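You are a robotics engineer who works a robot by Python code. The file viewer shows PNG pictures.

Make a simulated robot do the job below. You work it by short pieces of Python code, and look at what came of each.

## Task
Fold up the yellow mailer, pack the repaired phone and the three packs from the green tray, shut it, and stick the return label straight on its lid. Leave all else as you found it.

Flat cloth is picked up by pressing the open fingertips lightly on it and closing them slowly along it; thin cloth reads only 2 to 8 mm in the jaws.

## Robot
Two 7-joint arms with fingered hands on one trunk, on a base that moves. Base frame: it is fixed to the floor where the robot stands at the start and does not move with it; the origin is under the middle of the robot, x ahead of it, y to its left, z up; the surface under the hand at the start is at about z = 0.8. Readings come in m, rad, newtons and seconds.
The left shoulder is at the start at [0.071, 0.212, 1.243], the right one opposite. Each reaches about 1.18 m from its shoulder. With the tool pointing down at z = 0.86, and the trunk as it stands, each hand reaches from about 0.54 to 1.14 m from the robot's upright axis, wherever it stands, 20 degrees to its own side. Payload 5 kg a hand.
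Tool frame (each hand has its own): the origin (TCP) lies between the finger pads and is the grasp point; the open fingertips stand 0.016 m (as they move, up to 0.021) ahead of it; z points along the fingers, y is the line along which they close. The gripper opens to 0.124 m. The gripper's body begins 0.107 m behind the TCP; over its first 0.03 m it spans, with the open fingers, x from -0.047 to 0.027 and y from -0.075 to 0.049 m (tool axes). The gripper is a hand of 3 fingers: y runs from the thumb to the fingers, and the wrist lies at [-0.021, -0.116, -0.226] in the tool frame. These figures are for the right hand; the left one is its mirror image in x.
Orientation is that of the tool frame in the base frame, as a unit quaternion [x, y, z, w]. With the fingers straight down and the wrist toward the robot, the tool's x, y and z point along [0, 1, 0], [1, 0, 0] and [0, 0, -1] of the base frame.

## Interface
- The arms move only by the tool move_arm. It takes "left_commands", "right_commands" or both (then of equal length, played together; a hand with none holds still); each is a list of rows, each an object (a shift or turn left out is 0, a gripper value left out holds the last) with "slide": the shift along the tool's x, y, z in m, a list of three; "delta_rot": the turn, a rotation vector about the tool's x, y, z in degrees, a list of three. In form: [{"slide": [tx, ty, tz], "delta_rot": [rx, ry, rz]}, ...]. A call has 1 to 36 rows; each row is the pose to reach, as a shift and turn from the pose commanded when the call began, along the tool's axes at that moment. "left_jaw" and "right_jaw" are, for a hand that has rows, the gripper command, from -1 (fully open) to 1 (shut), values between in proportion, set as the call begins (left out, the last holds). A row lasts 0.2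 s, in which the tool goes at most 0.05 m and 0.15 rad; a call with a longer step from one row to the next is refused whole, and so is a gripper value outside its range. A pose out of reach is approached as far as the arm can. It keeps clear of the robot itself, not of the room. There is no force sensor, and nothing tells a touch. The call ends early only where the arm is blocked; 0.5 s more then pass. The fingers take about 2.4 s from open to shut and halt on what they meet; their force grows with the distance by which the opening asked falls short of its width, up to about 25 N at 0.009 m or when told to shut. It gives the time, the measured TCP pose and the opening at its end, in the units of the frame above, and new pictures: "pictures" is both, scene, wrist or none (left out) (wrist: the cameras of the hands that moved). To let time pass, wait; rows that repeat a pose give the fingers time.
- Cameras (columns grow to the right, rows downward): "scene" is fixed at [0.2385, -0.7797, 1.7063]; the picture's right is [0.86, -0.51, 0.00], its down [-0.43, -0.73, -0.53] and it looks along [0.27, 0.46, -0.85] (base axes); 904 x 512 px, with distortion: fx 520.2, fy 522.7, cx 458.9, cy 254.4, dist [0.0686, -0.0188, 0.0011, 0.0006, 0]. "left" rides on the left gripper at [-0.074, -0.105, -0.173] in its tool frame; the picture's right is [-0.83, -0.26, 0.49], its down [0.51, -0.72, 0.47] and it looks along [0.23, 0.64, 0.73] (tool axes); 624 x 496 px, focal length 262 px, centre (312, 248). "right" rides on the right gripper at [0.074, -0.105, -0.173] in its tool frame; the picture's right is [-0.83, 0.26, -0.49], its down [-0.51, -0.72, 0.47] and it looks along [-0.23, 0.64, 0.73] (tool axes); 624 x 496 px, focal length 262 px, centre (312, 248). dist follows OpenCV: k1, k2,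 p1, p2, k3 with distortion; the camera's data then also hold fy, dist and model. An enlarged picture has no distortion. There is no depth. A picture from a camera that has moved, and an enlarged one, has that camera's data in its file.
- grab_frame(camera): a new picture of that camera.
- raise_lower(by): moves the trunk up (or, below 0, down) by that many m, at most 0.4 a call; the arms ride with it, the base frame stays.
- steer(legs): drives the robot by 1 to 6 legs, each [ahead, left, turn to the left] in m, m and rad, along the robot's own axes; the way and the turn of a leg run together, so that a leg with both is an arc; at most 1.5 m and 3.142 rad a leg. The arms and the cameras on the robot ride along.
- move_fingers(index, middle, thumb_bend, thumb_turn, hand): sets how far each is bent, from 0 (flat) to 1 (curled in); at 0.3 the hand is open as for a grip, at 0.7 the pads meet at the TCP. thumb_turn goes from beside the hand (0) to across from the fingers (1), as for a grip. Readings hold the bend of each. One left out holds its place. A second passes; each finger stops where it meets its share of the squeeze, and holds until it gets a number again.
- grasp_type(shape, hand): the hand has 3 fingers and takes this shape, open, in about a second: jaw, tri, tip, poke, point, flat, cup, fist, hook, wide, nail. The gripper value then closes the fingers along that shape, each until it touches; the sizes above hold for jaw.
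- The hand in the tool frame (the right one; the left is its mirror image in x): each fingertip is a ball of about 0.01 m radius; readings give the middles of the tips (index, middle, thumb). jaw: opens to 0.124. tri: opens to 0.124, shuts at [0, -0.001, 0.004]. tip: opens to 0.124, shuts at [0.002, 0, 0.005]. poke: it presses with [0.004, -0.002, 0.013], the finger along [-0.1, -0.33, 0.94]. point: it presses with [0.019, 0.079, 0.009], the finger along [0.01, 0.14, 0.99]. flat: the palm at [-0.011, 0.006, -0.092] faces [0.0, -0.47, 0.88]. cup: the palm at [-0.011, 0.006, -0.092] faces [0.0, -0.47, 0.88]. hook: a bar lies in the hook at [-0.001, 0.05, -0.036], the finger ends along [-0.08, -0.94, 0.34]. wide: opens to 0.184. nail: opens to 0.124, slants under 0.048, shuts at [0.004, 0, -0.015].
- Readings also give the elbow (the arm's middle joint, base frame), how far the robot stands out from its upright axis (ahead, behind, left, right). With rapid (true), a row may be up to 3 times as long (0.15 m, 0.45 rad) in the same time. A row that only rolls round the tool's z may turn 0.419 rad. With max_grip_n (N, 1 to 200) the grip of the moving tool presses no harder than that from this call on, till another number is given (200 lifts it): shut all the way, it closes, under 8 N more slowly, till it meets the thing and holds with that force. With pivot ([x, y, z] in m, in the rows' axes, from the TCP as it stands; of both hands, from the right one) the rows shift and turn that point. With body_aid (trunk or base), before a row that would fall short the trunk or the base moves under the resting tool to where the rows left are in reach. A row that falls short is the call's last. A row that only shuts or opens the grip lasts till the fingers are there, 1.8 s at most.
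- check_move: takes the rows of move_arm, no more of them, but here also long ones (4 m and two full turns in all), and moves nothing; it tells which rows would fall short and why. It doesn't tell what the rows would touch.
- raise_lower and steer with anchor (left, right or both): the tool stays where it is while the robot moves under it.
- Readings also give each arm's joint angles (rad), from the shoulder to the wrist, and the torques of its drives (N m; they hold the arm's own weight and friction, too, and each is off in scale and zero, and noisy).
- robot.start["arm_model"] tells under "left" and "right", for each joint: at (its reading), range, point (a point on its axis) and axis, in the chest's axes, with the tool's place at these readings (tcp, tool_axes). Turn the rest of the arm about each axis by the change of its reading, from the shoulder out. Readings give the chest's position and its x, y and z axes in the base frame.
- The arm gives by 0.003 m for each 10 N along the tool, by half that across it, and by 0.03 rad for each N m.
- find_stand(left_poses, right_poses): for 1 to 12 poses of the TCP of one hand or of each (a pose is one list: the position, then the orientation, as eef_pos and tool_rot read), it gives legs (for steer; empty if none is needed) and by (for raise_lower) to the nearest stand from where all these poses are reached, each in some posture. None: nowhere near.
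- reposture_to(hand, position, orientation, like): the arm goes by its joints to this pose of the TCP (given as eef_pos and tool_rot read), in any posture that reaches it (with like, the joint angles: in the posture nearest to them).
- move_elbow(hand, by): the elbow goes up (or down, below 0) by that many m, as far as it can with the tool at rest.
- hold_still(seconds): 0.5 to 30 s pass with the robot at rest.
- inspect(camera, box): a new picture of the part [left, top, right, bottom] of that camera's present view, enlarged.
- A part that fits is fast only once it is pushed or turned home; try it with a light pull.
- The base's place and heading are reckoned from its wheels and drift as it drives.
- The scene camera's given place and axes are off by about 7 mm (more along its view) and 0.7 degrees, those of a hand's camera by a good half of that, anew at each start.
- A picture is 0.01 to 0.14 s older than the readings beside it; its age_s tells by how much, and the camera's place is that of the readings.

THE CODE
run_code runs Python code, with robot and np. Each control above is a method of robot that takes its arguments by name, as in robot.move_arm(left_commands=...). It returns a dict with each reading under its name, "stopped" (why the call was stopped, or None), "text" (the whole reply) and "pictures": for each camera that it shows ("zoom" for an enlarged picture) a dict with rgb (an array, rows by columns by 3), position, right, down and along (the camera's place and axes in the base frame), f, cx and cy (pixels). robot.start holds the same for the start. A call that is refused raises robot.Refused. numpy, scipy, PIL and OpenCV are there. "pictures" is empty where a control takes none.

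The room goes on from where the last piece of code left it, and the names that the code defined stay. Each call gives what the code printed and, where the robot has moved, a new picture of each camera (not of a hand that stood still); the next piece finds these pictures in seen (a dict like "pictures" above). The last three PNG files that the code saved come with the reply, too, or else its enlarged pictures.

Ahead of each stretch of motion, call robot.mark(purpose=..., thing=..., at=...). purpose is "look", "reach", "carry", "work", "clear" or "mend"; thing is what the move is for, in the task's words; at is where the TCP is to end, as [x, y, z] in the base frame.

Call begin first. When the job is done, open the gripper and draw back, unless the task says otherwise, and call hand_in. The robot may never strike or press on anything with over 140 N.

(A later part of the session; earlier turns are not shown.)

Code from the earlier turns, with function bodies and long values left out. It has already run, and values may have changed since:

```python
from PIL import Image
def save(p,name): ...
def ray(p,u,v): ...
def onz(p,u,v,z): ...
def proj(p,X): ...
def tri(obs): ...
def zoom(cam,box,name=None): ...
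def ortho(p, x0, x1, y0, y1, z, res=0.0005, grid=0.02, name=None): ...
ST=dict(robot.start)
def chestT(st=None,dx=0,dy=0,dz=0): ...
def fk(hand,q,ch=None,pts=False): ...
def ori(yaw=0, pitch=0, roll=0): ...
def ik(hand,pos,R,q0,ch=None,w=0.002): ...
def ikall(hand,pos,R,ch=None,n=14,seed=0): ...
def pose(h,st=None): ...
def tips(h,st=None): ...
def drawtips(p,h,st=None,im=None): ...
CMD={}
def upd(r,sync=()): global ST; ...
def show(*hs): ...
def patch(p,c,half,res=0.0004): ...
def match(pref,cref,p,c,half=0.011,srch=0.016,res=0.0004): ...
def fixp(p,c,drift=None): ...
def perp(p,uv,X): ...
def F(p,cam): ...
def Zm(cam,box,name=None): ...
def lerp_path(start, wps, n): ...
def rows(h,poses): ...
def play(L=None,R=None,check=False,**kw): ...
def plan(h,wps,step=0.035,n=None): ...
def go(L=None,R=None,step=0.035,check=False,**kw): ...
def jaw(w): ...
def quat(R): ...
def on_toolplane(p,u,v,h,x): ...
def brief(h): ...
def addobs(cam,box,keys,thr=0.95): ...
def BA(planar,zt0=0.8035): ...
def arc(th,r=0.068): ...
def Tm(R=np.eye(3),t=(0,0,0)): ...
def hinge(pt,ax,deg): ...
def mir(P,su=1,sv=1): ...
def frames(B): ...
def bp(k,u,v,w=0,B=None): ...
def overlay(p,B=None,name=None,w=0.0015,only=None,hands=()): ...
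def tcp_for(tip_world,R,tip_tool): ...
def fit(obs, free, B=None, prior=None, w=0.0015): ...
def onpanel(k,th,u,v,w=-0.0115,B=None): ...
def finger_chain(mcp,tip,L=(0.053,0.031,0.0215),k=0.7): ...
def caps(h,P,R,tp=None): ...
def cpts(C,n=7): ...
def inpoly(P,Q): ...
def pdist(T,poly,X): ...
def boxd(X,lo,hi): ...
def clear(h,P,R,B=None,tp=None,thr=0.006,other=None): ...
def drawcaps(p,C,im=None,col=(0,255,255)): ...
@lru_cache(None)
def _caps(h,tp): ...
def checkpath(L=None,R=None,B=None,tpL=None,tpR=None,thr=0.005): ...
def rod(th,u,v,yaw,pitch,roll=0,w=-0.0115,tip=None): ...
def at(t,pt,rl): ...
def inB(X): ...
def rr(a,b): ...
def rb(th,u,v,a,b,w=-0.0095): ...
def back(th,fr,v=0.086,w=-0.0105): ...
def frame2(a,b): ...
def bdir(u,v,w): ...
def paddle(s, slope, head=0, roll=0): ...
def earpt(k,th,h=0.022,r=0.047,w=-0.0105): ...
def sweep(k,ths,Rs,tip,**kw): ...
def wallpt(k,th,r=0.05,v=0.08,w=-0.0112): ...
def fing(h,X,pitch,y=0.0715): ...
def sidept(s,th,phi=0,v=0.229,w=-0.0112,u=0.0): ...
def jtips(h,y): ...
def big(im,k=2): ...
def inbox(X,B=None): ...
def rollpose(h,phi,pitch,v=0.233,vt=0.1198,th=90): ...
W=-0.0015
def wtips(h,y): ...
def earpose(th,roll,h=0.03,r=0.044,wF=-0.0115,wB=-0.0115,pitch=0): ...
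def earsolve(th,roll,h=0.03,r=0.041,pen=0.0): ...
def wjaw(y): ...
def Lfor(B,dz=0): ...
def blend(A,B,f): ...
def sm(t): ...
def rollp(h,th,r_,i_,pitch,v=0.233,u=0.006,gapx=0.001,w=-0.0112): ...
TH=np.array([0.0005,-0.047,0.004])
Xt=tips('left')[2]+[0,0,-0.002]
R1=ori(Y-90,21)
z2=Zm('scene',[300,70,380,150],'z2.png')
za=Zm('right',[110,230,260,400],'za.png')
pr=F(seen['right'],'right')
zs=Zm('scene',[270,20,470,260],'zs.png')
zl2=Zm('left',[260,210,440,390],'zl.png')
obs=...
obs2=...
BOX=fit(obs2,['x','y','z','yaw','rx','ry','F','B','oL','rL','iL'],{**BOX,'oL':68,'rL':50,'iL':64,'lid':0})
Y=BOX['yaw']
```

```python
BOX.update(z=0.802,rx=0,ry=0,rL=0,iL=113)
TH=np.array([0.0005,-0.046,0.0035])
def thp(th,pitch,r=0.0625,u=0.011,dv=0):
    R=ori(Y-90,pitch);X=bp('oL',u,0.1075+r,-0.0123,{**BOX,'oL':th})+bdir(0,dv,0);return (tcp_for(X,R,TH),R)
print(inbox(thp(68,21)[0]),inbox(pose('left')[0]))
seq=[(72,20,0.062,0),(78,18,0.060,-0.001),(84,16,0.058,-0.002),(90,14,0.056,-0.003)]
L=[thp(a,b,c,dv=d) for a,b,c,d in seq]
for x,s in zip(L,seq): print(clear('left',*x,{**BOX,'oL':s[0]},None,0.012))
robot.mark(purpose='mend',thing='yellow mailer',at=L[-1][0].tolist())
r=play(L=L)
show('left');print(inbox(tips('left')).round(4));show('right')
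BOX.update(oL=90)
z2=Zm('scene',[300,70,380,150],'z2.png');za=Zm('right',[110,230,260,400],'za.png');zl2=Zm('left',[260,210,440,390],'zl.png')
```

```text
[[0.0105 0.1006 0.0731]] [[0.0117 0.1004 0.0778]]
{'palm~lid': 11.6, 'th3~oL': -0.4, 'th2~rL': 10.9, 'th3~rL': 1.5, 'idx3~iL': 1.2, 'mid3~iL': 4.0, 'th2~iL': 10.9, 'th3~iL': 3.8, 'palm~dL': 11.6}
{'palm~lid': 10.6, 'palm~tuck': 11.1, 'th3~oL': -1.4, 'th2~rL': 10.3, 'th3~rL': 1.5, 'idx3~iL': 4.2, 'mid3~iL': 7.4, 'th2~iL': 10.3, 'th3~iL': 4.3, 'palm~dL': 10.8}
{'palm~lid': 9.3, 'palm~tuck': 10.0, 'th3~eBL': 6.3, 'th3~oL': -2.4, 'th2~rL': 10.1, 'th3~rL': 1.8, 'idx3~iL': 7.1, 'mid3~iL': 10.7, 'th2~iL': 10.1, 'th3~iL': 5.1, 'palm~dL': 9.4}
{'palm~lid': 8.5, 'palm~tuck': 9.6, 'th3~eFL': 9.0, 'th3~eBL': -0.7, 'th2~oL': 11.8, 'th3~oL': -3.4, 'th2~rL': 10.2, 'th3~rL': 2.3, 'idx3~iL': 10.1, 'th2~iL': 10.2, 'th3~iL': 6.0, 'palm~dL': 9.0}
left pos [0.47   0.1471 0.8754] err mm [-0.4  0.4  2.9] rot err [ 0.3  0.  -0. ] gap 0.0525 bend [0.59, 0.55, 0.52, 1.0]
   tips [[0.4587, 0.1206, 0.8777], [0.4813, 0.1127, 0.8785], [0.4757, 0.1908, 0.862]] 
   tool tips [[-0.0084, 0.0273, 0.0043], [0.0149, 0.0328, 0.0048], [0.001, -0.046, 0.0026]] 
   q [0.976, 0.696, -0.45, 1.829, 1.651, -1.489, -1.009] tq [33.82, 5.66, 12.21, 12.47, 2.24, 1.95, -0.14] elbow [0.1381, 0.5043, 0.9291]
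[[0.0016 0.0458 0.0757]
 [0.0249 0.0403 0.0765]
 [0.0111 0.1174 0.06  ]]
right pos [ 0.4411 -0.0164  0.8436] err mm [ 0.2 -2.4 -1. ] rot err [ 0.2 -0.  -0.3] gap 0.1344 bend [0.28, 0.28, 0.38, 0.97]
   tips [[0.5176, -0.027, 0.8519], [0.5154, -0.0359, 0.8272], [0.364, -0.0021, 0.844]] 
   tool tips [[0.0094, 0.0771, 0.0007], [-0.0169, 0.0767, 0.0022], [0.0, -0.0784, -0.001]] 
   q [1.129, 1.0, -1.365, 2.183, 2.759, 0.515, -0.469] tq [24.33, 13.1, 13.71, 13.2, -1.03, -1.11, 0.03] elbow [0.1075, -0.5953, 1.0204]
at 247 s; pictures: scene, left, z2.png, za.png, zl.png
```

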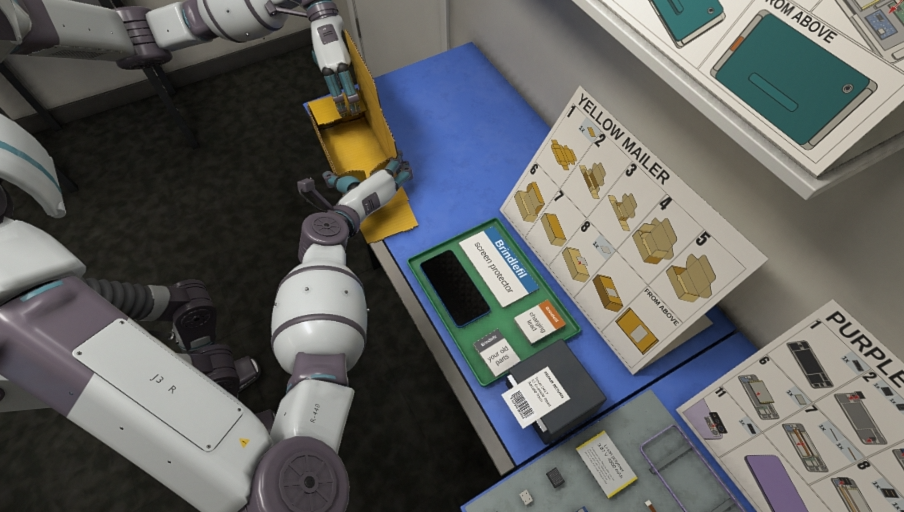

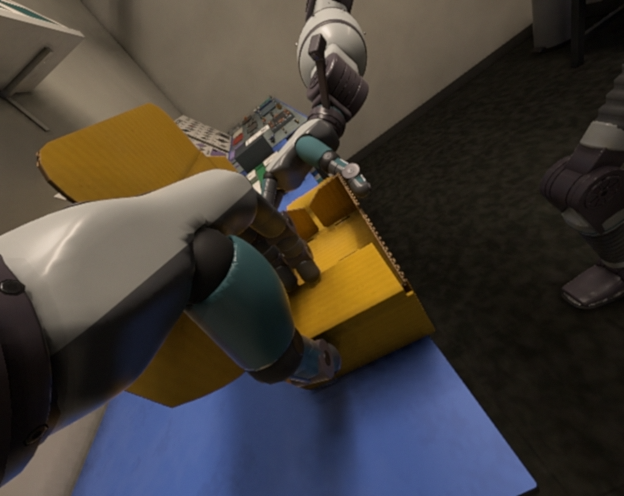

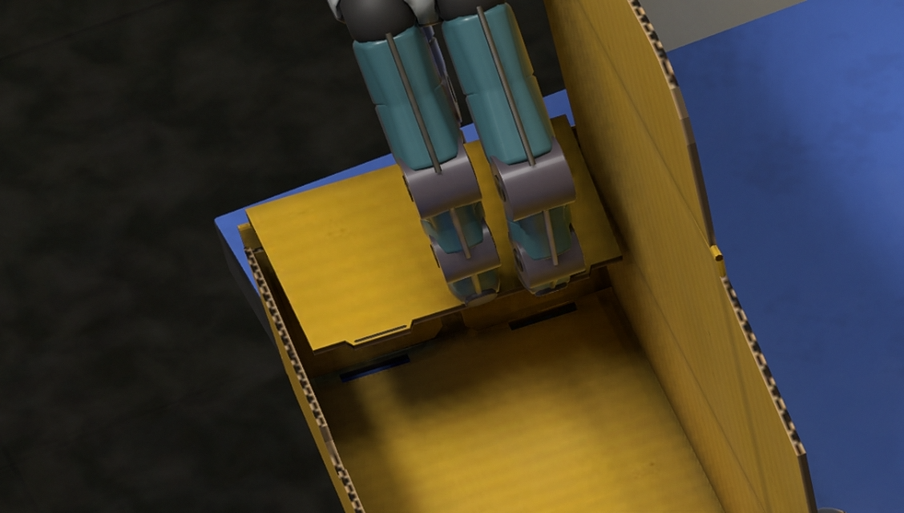

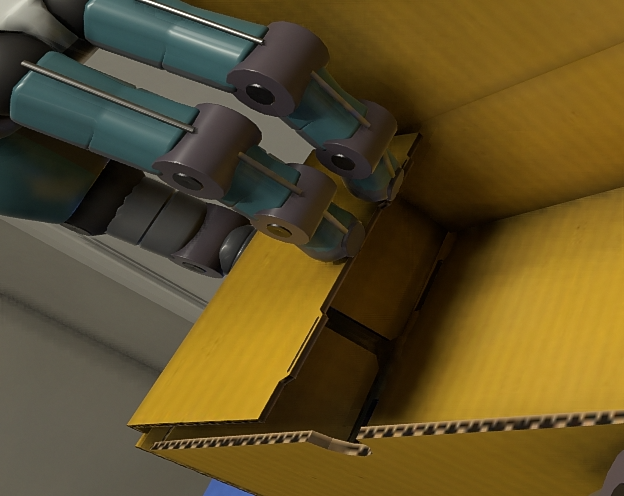

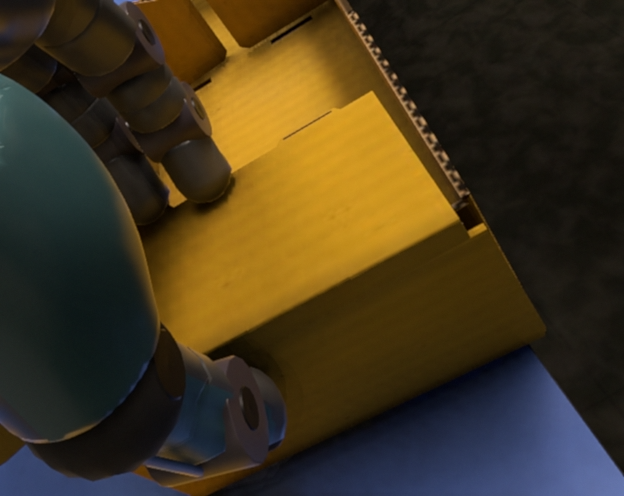

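```python
obs=[(z2,'base',-0.045,0.099,343,382,0.0015),(z2,'base',0.045,0.099,577,309,0.0015),(z2,'F',-0.1295,0.105,249,250,0),
(z2,'oL',-0.063,0.1765,238,226,W),(z2,'iL',-0.0555,0.2485,313,349,W),(z2,'iL',0.0555,0.2485,622,255,W),(z2,'iL',-0.0585,0.183,246,209,W),(z2,'iL',0.0585,0.183,565,115,W),
(za,'iL',-0.0555,0.2485,258,417,W),(za,'iL',0.0555,0.2485,417,134,W),(za,'iL',-0.0585,0.183,127,425,W),(za,'F',-0.1295,0.105,152,446,0),(z2,'lid',0.2485,-0.0975,716,250,0),
(zl2,'iL',-0.0555,0.2485,372,91,W),(zl2,'oL',-0.063,0.1765,488,227,W),(zl2,'iL',-0.0585,0.183,461,220,W),(zl2,'oL',-0.063,0.1075,547,334,W),(zl2,'F',-0.1295,0.105,465,196,0),(zl2,'base',-0.045,-0.099,312,18,0.0015)]
BOX=fit(obs,['x','y','yaw','F','B','oL','rL','iL'],{**BOX,'oL':86});Y=BOX['yaw']
print(inbox(tips('left')).round(4));print(clear('left',*pose('left'),BOX,None,0.012));print(inbox(bp('iL',0,0.2485)),inbox(bp('iL',0,0.183)))
overlay(z2,BOX,'z2.png',w=W,only=['oL','iL','F','B'])
```

```text
{'x': 0.45, 'y': 0.0684, 'yaw': -6.1857, 'F': 88.8039, 'B': 91.7764, 'oL': 82.3337, 'rL': 24.5694, 'iL': 82.8366} res mm [0.9 0.5 2.3 2.3 0.7 1.  1.2 0.9 0.2 1.8 1.7 1.  3.6 0.2 0.7 3.1 1.  0.9 1. ]
[[0.003  0.0528 0.0757]
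 [0.0263 0.0474 0.0765]
 [0.0123 0.1244 0.06  ]]
{'palm~lid': 3.4, 'palm~tuck': 3.4, 'th3~eBL': 7.8, 'th3~oL': -3.5, 'th3~rL': -0.9, 'idx3~iL': -0.2, 'mid3~iL': 1.5, 'th3~iL': 4.2, 'palm~dL': 4.1}
[[0.     0.0503 0.0635]] [[0.     0.1148 0.0746]]
at 247 s; pictures: z2.png
```

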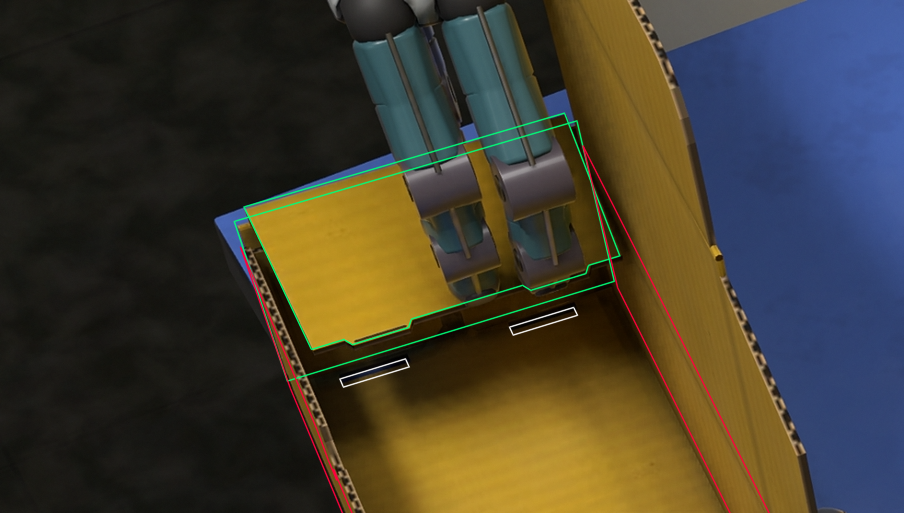

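```python
Pl,_=pose('left')
Pn=Pl+bdir(-0.004,0.008,-0.001)
r=play(L=[(Pn,ori(Y-90,13))])
upd(robot.move_fingers(thumb_bend=0.585,hand='left'))
show('left');print(inbox(tips('left')).round(4));show('right')
z2=Zm('scene',[300,70,380,150],'z2.png');za=Zm('right',[110,230,260,400],'za.png');zl2=Zm('left',[260,210,440,390],'zl.png')
```

```text
left pos [0.4672 0.1566 0.8743] err mm [ 0.3  1.1 -0.1] rot err [ 0.  -0.  -0.2] gap 0.0579 bend [0.59, 0.55, 0.49, 1.0]
   tips [[0.4558, 0.1301, 0.8762], [0.4792, 0.1231, 0.8768], [0.4718, 0.2004, 0.8604]] 
   tool tips [[-0.0084, 0.0273, 0.0043], [0.0156, 0.0317, 0.0048], [-0.0003, -0.046, 0.0036]] 
   q [0.97, 0.712, -0.443, 1.84, 1.655, -1.496, -1.009] tq [33.67, 9.79, 14.28, 11.06, 2.36, 1.5, -0.07] elbow [0.1329, 0.5089, 0.9323]
[[-0.0009  0.062   0.0742]
 [ 0.0231  0.0575  0.0748]
 [ 0.0074  0.1335  0.0584]]
right pos [ 0.4416 -0.0146  0.8442] err mm [ 0.7 -0.6 -0.4] rot err [ 0.1 -0.1 -0.1] gap 0.1341 bend [0.29, 0.28, 0.38, 0.97]
   tips [[0.5186, -0.0253, 0.8524], [0.516, -0.0338, 0.828], [0.3653, -0.0012, 0.8439]] 
   tool tips [[0.009, 0.0777, 0.0004], [-0.0169, 0.0767, 0.0022], [-0.0007, -0.0775, -0.0011]] 
   q [1.131, 0.998, -1.367, 2.183, 2.761, 0.511, -0.473] tq [23.81, 12.61, 15.03, 12.63, -1.03, -0.59, 0.1] elbow [0.1075, -0.5953, 1.0204]
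at 248 s; pictures: scene, left, z2.png, za.png, zl.png
```

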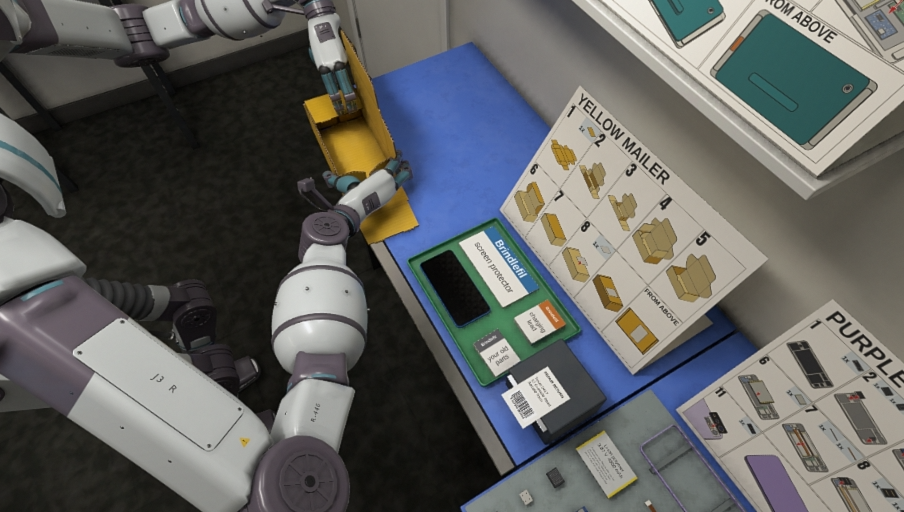

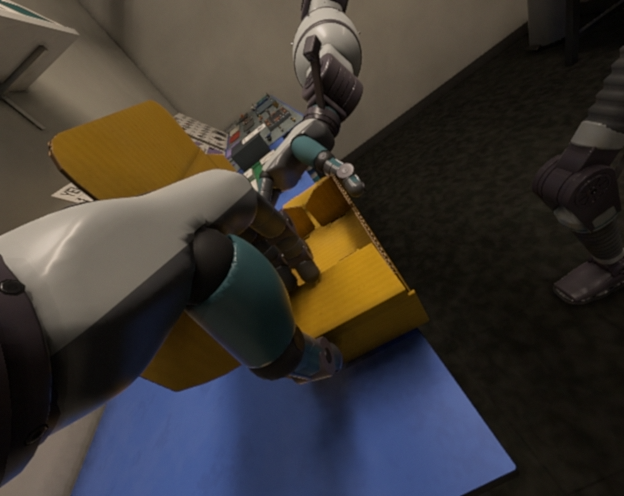

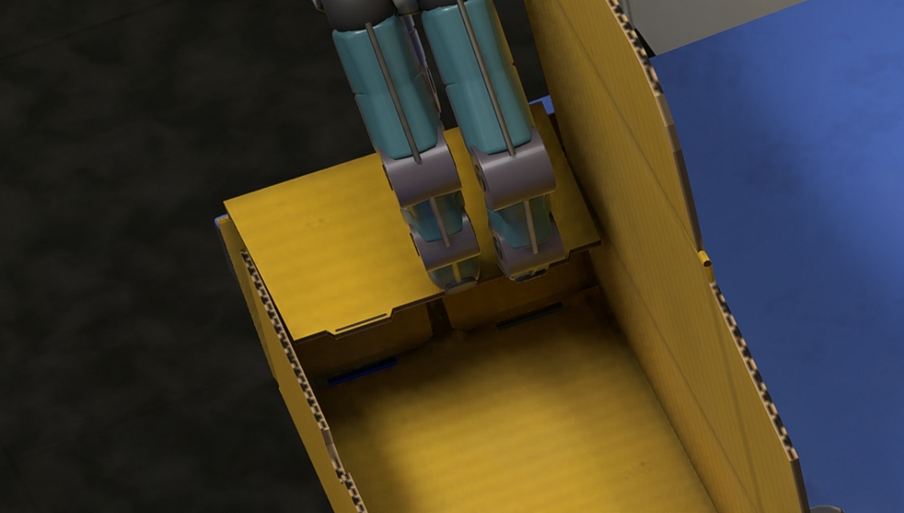

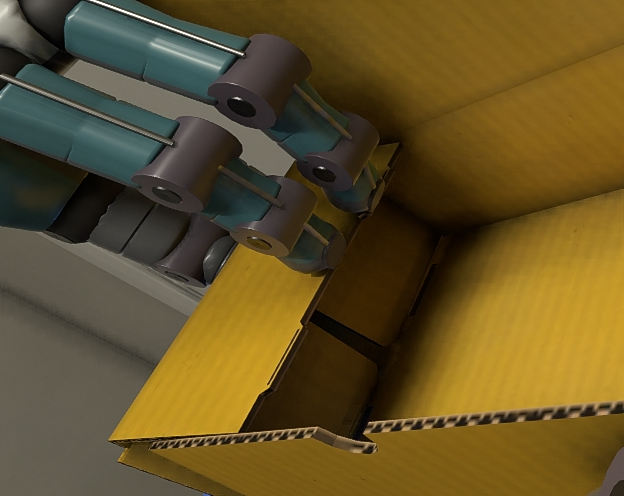

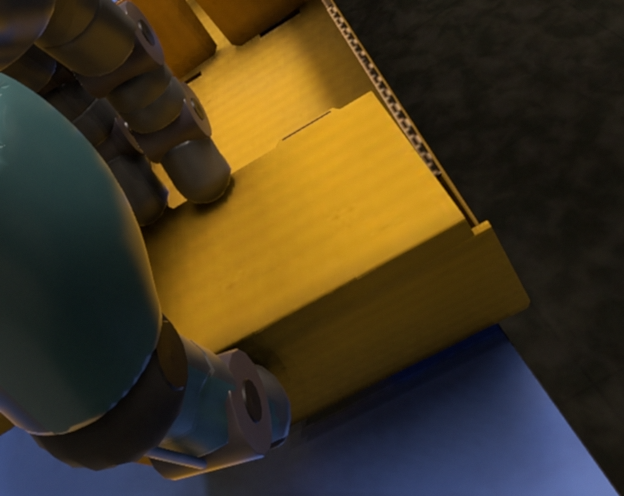

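```python
BOX.update(x=0.448,y=0.068,oL=78,F=88,B=88)
Rh=ori(Y,0,55)
Pb=bp('base',0.0,-0.16,0.05);Pp=bp('base',-0.002,-0.15,0.0175)
print(clear('right',Pp,Rh,{**BOX,'F':81,'B':81},wtips('right',0.035),0.015), clear('right',Pb,Rh,{**BOX,'F':81,'B':81},wtips('right',0.075),0.015))
robot.mark(purpose='mend',thing='yellow mailer',at=Pp.tolist())
Pl,Rl=CMD['left']
r=play(L=plan('left',[(Pl+bdir(0.003,0.010,0.0),ori(Y-90,18))],n=3),R=plan('right',[(Pb,ori(Y,0,60))],n=3))
r=play(R=plan('right',[(bp('base',-0.002,-0.153,0.032),Rh),(Pp,Rh)],n=8),right_jaw=wjaw(0.035))
show('left');show('right');print(inbox(tips('right')).round(4))
z2=Zm('scene',[300,70,380,150],'z2.png');pr=F(robot.grab_frame(camera='right')['pictures']['right'],'right');Image.fromarray(big(overlay(pr))).save('r.png');zl2=Zm('left',[260,210,440,390],'zl.png')
```

```text
{'idx3~oR': 9.8, 'mid2~oR': -0.5, 'mid3~oR': -10.1, 'th3~oR': 2.9, 'mid2~rR': 0.9, 'mid3~rR': 1.9, 'mid1~iR': 14.4, 'mid2~iR': 4.5, 'mid3~iR': 5.9, 'idx3~table': 12.8, 'mid2~table': 2.5, 'mid3~table': -7.1, 'th3~table': 8.5} {}
left pos [0.471  0.1639 0.8742] err mm [ 0.1 -1.2 -0.2] rot err [0.3 0.2 0.1] gap 0.0575 bend [0.59, 0.55, 0.49, 1.0]
   tips [[0.4598, 0.1376, 0.8785], [0.4832, 0.1308, 0.8792], [0.4759, 0.2058, 0.8562]] 
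   tool tips [[-0.0084, 0.0273, 0.0043], [0.0156, 0.0317, 0.0048], [0.0005, -0.0457, 0.0043]] 
   q [0.935, 0.709, -0.401, 1.794, 1.723, -1.484, -1.068] tq [34.06, 9.56, 12.4, 10.41, 2.35, 1.2, -0.37] elbow [0.1231, 0.51, 0.9262]
right pos [ 0.4326 -0.0827  0.8274] err mm [ 2.8 -1.8  7.9] rot err [ 0.1 -1.5 -0.4] gap 0.045 bend [0.6, 0.55, 0.56, 1.0]
   tips [[0.4593, -0.0775, 0.8328], [0.4665, -0.0911, 0.8148], [0.4053, -0.0767, 0.8264]] 
   tool tips [[0.0086, 0.0261, 0.0041], [-0.0137, 0.0343, 0.004], [0.0014, -0.0278, 0.0025]] 
   q [1.641, 1.114, -1.923, 2.19, 2.691, 0.485, -0.33] tq [13.55, 6.16, 3.12, 8.19, 0.74, -1.7, -0.19] elbow [0.1417, -0.6304, 1.1389]
[[ 0.0269 -0.1434  0.0308]
 [ 0.0355 -0.1562  0.0128]
 [-0.0268 -0.1484  0.0244]]
at 252 s; pictures: scene, right, left, z2.png, r.png, zl.png
```

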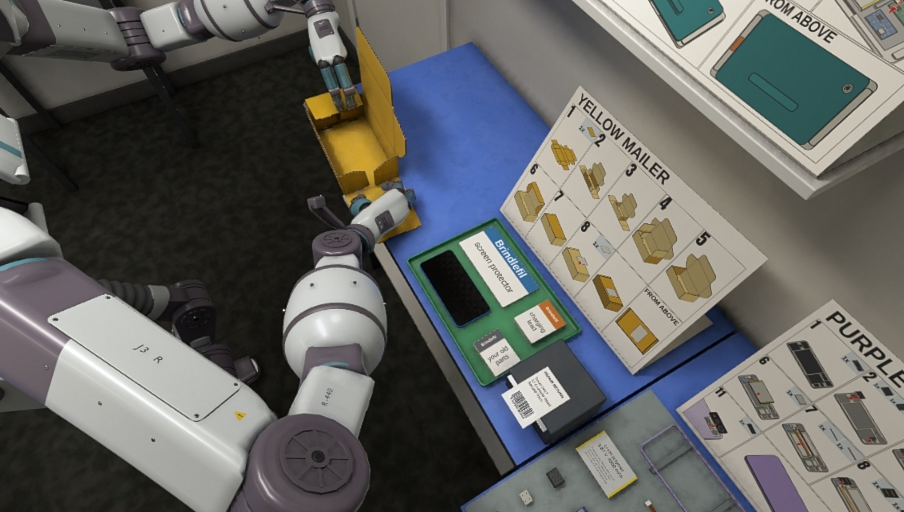

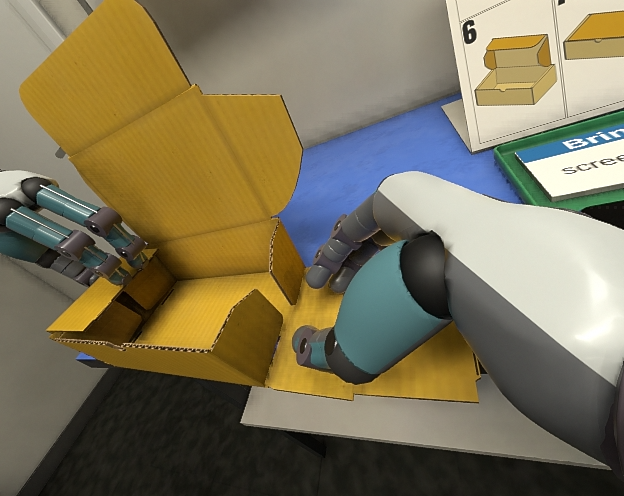

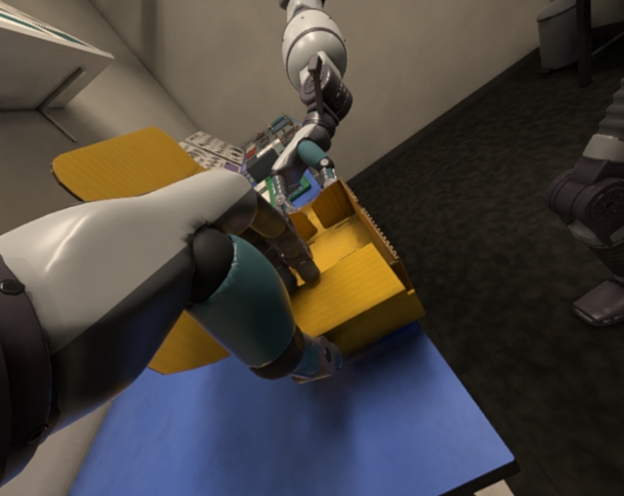

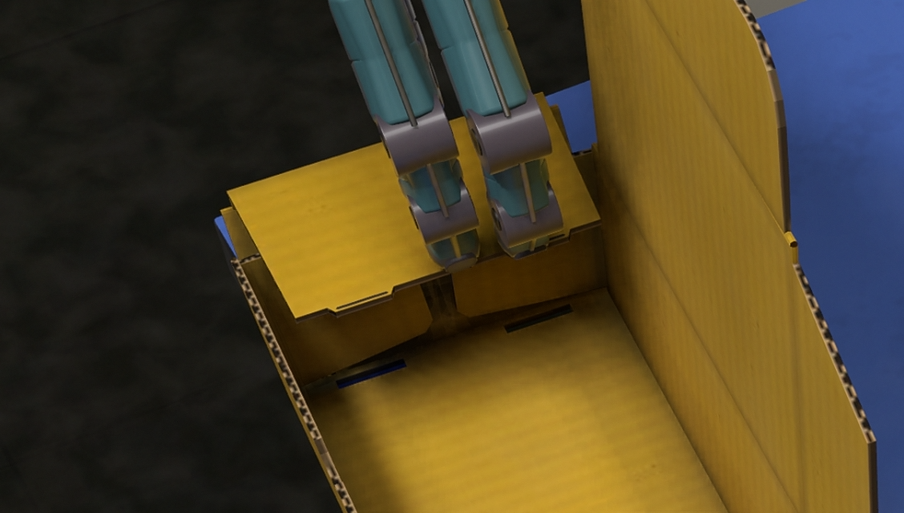

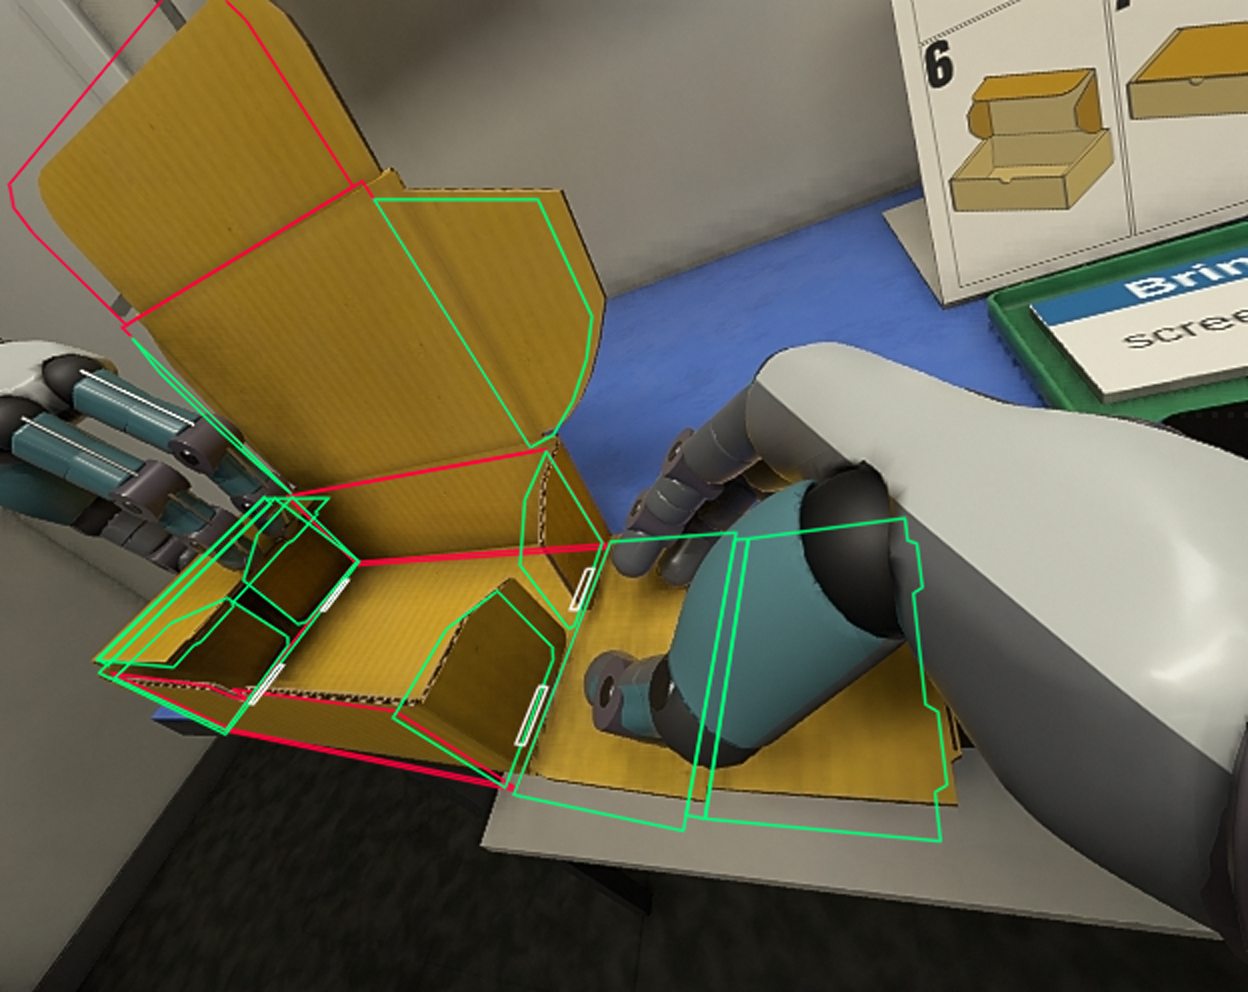

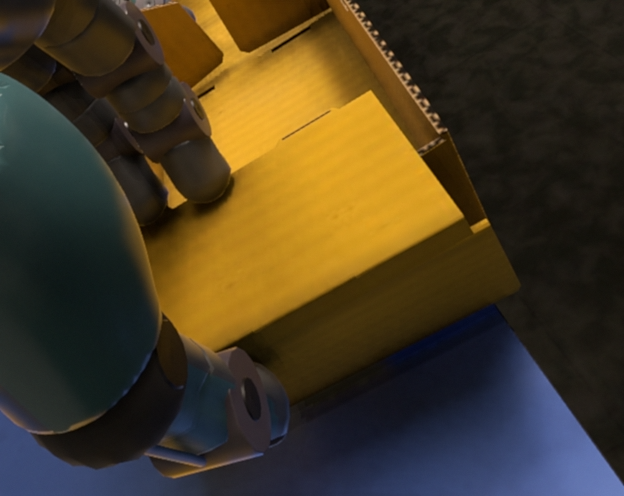

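```python
obs=[(z2,'base',-0.045,0.099,338,388,0.0015),(z2,'base',0.045,0.099,573,313,0.0015),(z2,'F',-0.1295,0.105,235,261,0),(z2,'B',0.1295,0.105,594,149,0),
(z2,'iL',-0.0555,0.2485,296,316,W),(z2,'iL',0.0555,0.2485,599,218,W),(z2,'iL',-0.0585,0.183,227,191,W),(z2,'iL',0.0585,0.183,542,93,W),(z2,'lid',0.2485,-0.0975,791,236,0),
(zl2,'iL',-0.0555,0.2485,372,91,W),(zl2,'oL',-0.063,0.1765,490,224,W),(zl2,'iL',-0.0585,0.183,463,218,W),(zl2,'oL',-0.063,0.1075,522,289,W),(zl2,'F',-0.1295,0.105,446,131,0),(zl2,'base',-0.045,-0.099,311,29,0.0015),
(pr,'oR',-0.063,-0.1765,353,400,0.0015),(pr,'F',-0.0615,-0.105,266,386,W),(pr,'F',-0.1295,-0.105,212,350,0),(pr,'B',0.1295,-0.105,277,218,0)]
BOX=fit(obs,['x','y','z','rx','yaw','F','B','oL','rL','iL'],{**BOX,'oL':72,'F':82,'B':82});Y=BOX['yaw']
print(inbox(tips('left')).round(4));print(clear('left',*pose('left'),BOX,None,0.012))
BOX.update(z=0.802,rx=0,rL=10,iL=103)
TH=np.array([0.0,-0.0322,0.004]);LT=jtips('left',0.0312)
A=thp(62,24,0.064,u=0.004,dv=0.006)
seq=[(66,23,0.063,0),(72,21,0.062,0),(78,19,0.060,-0.0005),(84,17,0.058,-0.001),(90,15,0.056,-0.001)]
L=[thp(a,b,c,u=0.004,dv=d) for a,b,c,d in seq]
print(inbox(A[0]),inbox(pose('left')[0]),clear('left',*A,{**BOX,'oL':62},LT,0.012))
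for x,s in zip(L,seq): print(clear('left',*x,{**BOX,'oL':s[0]},LT,0.012))
```

```text
{'x': 0.4515, 'y': 0.0647, 'z': 0.8015, 'rx': 0.0856, 'yaw': -4.1216, 'F': 86.1182, 'B': 86.382, 'oL': 67.3531, 'rL': 2.2138, 'iL': 113.8715} res mm [1.9 0.5 0.4 1.1 0.2 0.4 0.2 0.6 2.6 0.6 0.4 0.9 0.4 1.  2.  0.9 1.8 3.  0.9]
[[0.003  0.0735 0.0769]
 [0.0268 0.0683 0.0777]
 [0.0141 0.1426 0.0545]]
{'th3~oL': -0.9, 'th2~rL': 8.2, 'th3~rL': -0.0, 'idx3~iL': -0.9, 'mid3~iL': 0.2, 'th2~iL': 8.2, 'th3~iL': 1.3}
[[0.004  0.1266 0.0675]] [[0.0123 0.1004 0.0722]] {'idx3~eFL': 10.9, 'mid3~eBL': 5.3, 'th3~oL': 5.3, 'th3~rL': 5.4, 'idx3~iL': -7.3, 'mid3~iL': -7.3, 'th3~iL': 8.2}
{'th3~oL': 0.0, 'th3~rL': 1.4, 'idx3~iL': -5.6, 'mid3~iL': -5.6, 'th3~iL': 4.8}
{'th3~oL': 0.0, 'th3~rL': 1.9, 'idx3~iL': -2.5, 'mid3~iL': -2.5, 'th3~iL': 5.6}
{'th3~oL': -0.5, 'th3~rL': 2.6, 'idx3~iL': -0.3, 'mid3~iL': -0.3, 'th3~iL': 6.6}
{'th3~eFL': 11.0, 'th3~eBL': 8.0, 'th3~oL': -1.0, 'th3~rL': 3.3, 'idx3~iL': 1.9, 'mid3~iL': 1.9, 'th3~iL': 7.6}
{'th3~eFL': 6.1, 'th3~eBL': 2.2, 'th3~oL': -1.0, 'th3~rL': 4.5, 'idx3~iL': 3.7, 'mid3~iL': 3.7, 'th3~iL': 9.3}
at 252 s; pictures: none, as the robot has not moved
```

```python
A=thp(62,33,0.064,u=0.004,dv=0.006)
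seq=[(66,30,0.063,0),(72,26,0.062,0),(78,22,0.060,-0.0005),(84,19,0.058,-0.001),(90,16,0.056,-0.001)]
L=[thp(a,b,c,u=0.004,dv=d) for a,b,c,d in seq]
print(clear('left',*A,{**BOX,'oL':62},LT,0.006))
for x,s in zip(L,seq): print(clear('left',*x,{**BOX,'oL':s[0]},LT,0.006))
robot.mark(purpose='mend',thing='yellow mailer',at=L[-1][0].tolist())
r=go(L=[(A[0]+bdir(0,0.006,0.002),A[1])],step=0.02)
r=play(L=[A,A,A],left_jaw=jaw(0.042),max_grip_n=200)
show('left');print(inbox(tips('left')).round(4))
z2=Zm('scene',[300,70,380,150]);overlay(z2,{**BOX,'oL':62},'z2.png',w=W,only=['oL','iL','F','B']);zl2=Zm('left',[260,210,440,390],'zl.png')
```

```text
{'th3~oL': 5.3, 'th3~rL': 5.4, 'idx3~iL': 1.9, 'mid3~iL': 1.9}
{'th3~oL': 0.0, 'th3~rL': 1.4, 'idx3~iL': 1.4, 'mid3~iL': 1.4, 'th3~iL': 5.4}
{'th3~oL': 0.0, 'th3~rL': 1.9, 'idx3~iL': 2.4, 'mid3~iL': 2.4}
{'th3~oL': -0.5, 'th3~rL': 2.6, 'idx3~iL': 2.6, 'mid3~iL': 2.6}
{'th3~oL': -1.0, 'th3~rL': 3.4, 'idx3~iL': 3.7, 'mid3~iL': 3.7}
{'th3~eBL': 2.2, 'th3~oL': -1.0, 'th3~rL': 4.6, 'idx3~iL': 4.6, 'mid3~iL': 4.6}
left pos [0.4653 0.1917 0.8768] err mm [ 0.5 -1.9  3.2] rot err [ 0.1 -0.   0.1] gap 0.0475 bend [0.58, 0.54, 0.55, 1.0]
   tips [[0.4548, 0.1653, 0.8886], [0.4793, 0.1588, 0.892], [0.4669, 0.2215, 0.8538]] 
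   tool tips [[-0.0086, 0.0292, 0.0048], [0.0163, 0.035, 0.0045], [-0.0005, -0.0376, 0.0031]] 
   q [0.81, 0.707, -0.257, 1.716, 1.95, -1.454, -1.232] tq [29.72, 12.26, 11.3, 12.08, 2.34, 0.65, -0.14] elbow [0.0849, 0.515, 0.9057]
[[-0.004   0.1005  0.0866]
 [ 0.0209  0.0959  0.09  ]
 [ 0.0041  0.1575  0.0518]]
at 254 s; pictures: scene, right, left, z2.png, zl.png
```

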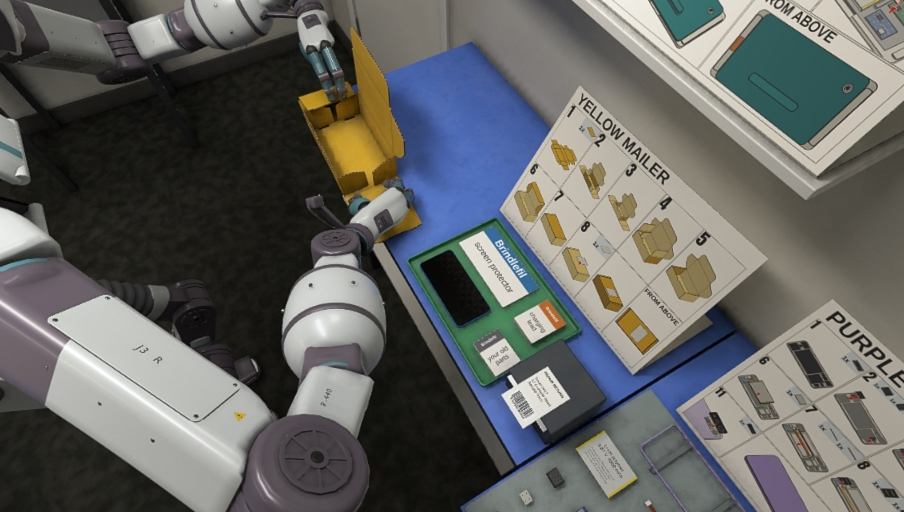

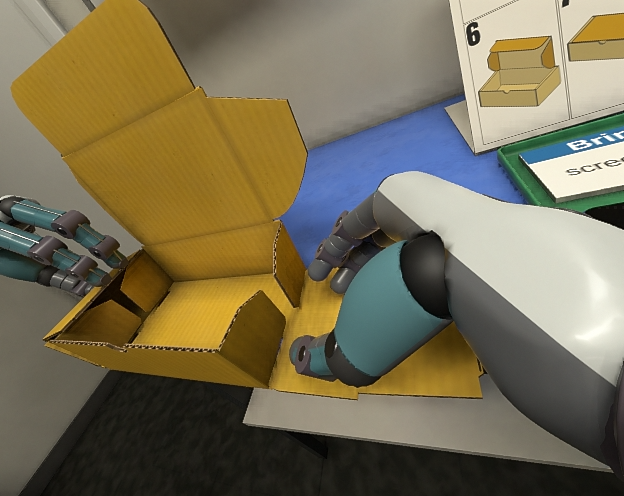

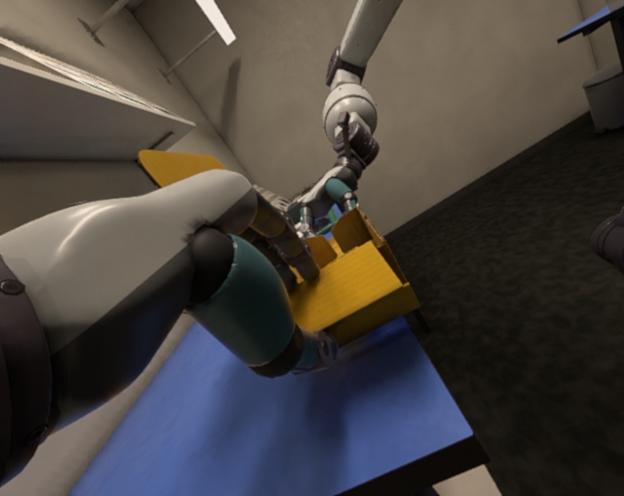

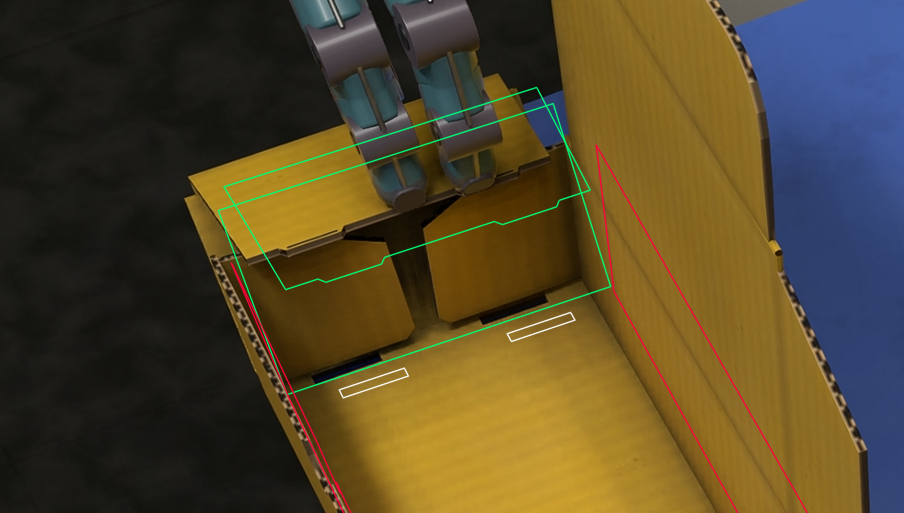

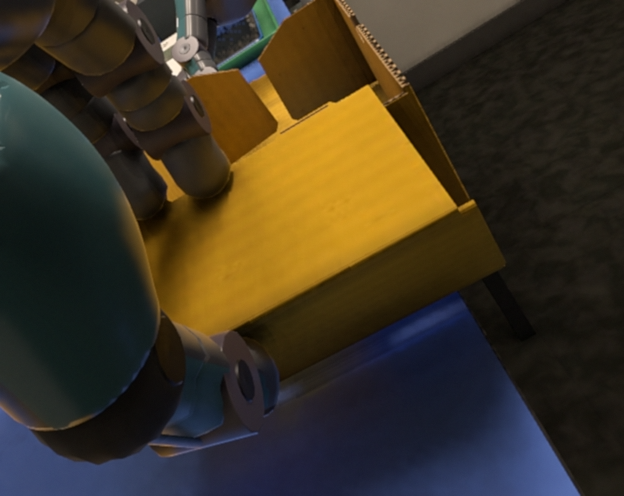

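```python
pr=F(seen['right'],'right');za=Zm('right',[30,230,190,390],'za.png')
obs=[(z2,'base',-0.045,0.099,315,384,0.0015),(z2,'base',0.045,0.099,548,302,0.0015),(z2,'F',-0.1295,0.105,213,258,0),(z2,'B',0.1295,0.105,567,143,0),
(z2,'iL',-0.0555,0.2485,247,259,W),(z2,'iL',0.0555,0.2485,549,156,W),(z2,'iL',-0.0585,0.183,189,177,W),(z2,'iL',0.0585,0.183,499,74,W),(z2,'lid',0.2485,-0.0975,776,245,0),
(zl2,'iL',-0.0555,0.2485,370,84,W),(zl2,'oL',-0.063,0.1765,475,203,W),(zl2,'iL',-0.0585,0.183,457,206,W),(zl2,'oL',-0.063,0.1075,506,264,W),(zl2,'F',-0.1295,0.105,408,86,0),
(pr,'oR',-0.063,-0.1765,358,399,0.0015),(pr,'F',-0.0615,-0.105,270,386,W),(pr,'F',-0.1295,-0.105,218,351,0),(pr,'B',0.1295,-0.105,278,219,0)]
B2=fit(obs,['x','y','z','rx','yaw','F','B','oL','rL','iL','oR'],{**BOX,'oL':60})
print(inbox(tips('left'),B2).round(4));print(clear('left',*pose('left'),B2,None,0.012))
print(inbox(bp('iL',0,0.2485,0,B2),B2),inbox(bp('iL',0,0.183,0,B2),B2),bp('base',0,0.1075,0,B2))
overlay(z2,B2,'z2.png',w=W,only=['oL','iL','F','B']);overlay(zl2,B2,'zl.png',w=W,only=['oL','rL','iL','F','B'])
```

```text
{'x': 0.4471, 'y': 0.0664, 'z': 0.8057, 'rx': 1.4912, 'yaw': -2.4635, 'F': 86.318, 'B': 87.521, 'oL': 49.0898, 'rL': -26.297, 'iL': 143.9467, 'oR': -0.9817} res mm [1.1 0.5 0.3 2.5 0.4 0.4 0.4 0.6 0.8 1.1 0.6 0.3 0.6 0.1 0.7 1.8 2.2 2. ]
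[[0.0034 0.1013 0.0804]
 [0.0282 0.0959 0.0839]
 [0.0131 0.1571 0.044 ]]
{'mid3~eBL': 9.3, 'th3~oL': -3.7, 'th2~rL': 7.7, 'th3~rL': -3.7, 'idx3~iL': 0.0, 'mid3~iL': 2.3, 'th2~iL': 7.7, 'th3~iL': -3.7}
[[-0.      0.0949  0.0697]] [[-0.      0.1587  0.0547]] [0.4517 0.1737 0.8085]
at 254 s; pictures: za.png, z2.png, zl.png
```

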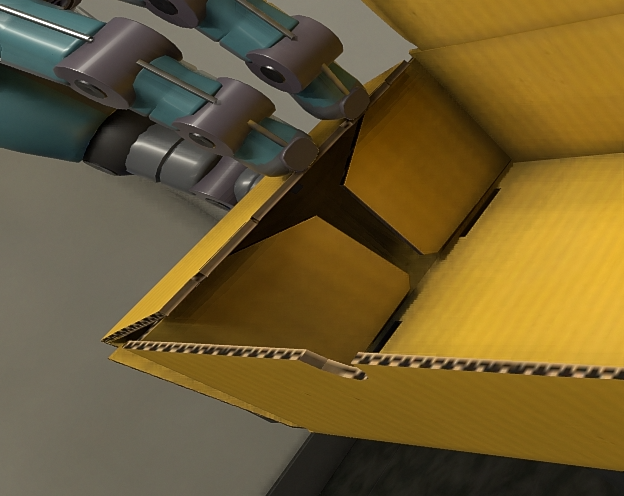

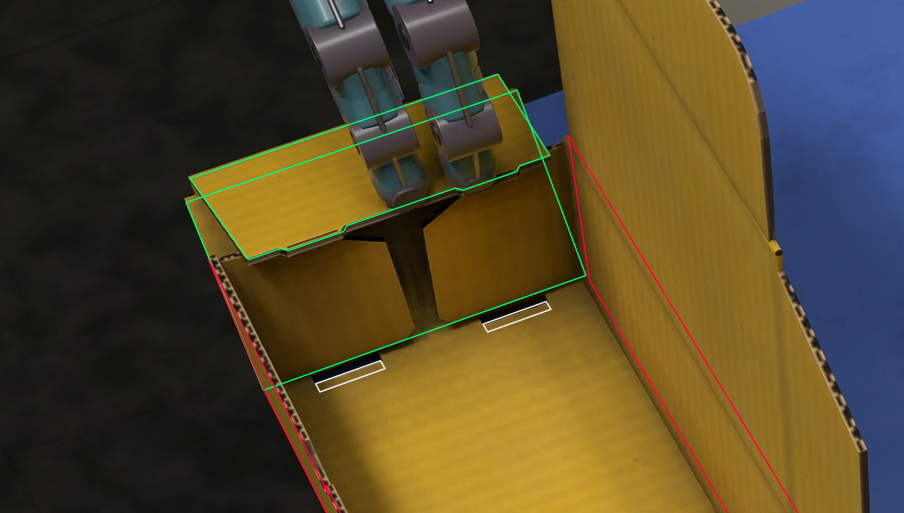

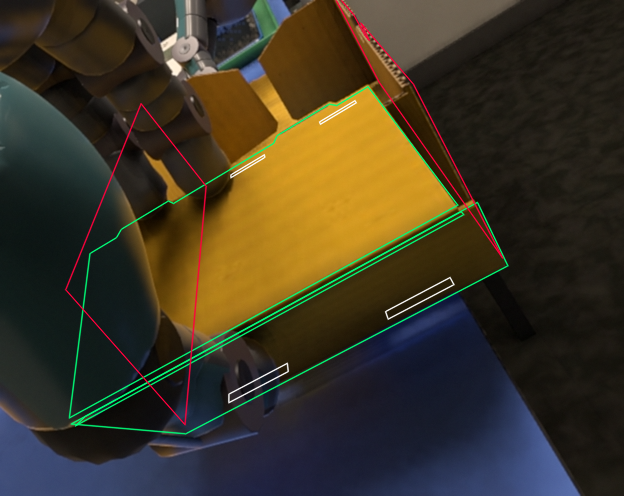

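```python
BOX.update(x=B2['x'],y=B2['y'],yaw=B2['yaw'],F=86,B=86,rL=0,iL=100,oL=55);Y=BOX['yaw']
TH=np.array([0.0,-0.0365,0.004]);LT=jtips('left',0.0355)
A=thp(55,56,0.057,u=0.004,dv=0.003)
print(inbox(A[0]),inbox(pose('left')[0]),clear('left',*A,BOX,LT,0.012),ik('left',*A,ST['left_joint angles'])[0].round(2))
robot.mark(purpose='mend',thing='yellow mailer',at=A[0].tolist())
r=go(L=[A],step=0.03,left_jaw=jaw(0.0505))
show('left');print(inbox(tips('left')).round(4))
z2=Zm('scene',[295,65,375,145]);overlay(z2,BOX,'z2.png',w=W,only=['oL','iL','F','B']);zl2=Zm('left',[260,210,440,390],'zl.png');za=Zm('right',[30,230,190,390],'za.png')
```

```text
[[0.004  0.1362 0.0721]] [[0.0128 0.126  0.0748]] {'th3~oL': 2.5, 'th3~rL': 5.7, 'idx3~iL': 5.3, 'mid3~iL': 5.3, 'th3~iL': 10.0} [ 0.69  0.58 -0.1   1.57  2.21 -1.52 -1.4 ]
left pos [0.4576 0.2041 0.8756] err mm [0.6 1.9 1.5] rot err [ 0.1 -0.   0. ] gap 0.0521 bend [0.56, 0.52, 0.52, 1.0]
   tips [[0.4478, 0.1826, 0.8982], [0.4726, 0.1774, 0.9035], [0.4597, 0.2249, 0.8399]] 
   tool tips [[-0.0089, 0.031, 0.0055], [0.0161, 0.0377, 0.006], [0.0012, -0.0413, 0.0027]] 
   q [0.695, 0.588, -0.106, 1.573, 2.22, -1.513, -1.407] tq [30.23, 13.3, 8.84, 14.17, 3.0, 0.48, 0.03] elbow [0.0494, 0.4737, 0.8608]
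[[-0.0044  0.1161  0.0962]
 [ 0.0206  0.112   0.1015]
 [ 0.0057  0.1589  0.0379]]
at 256 s; pictures: scene, left, z2.png, zl.png, za.png
```

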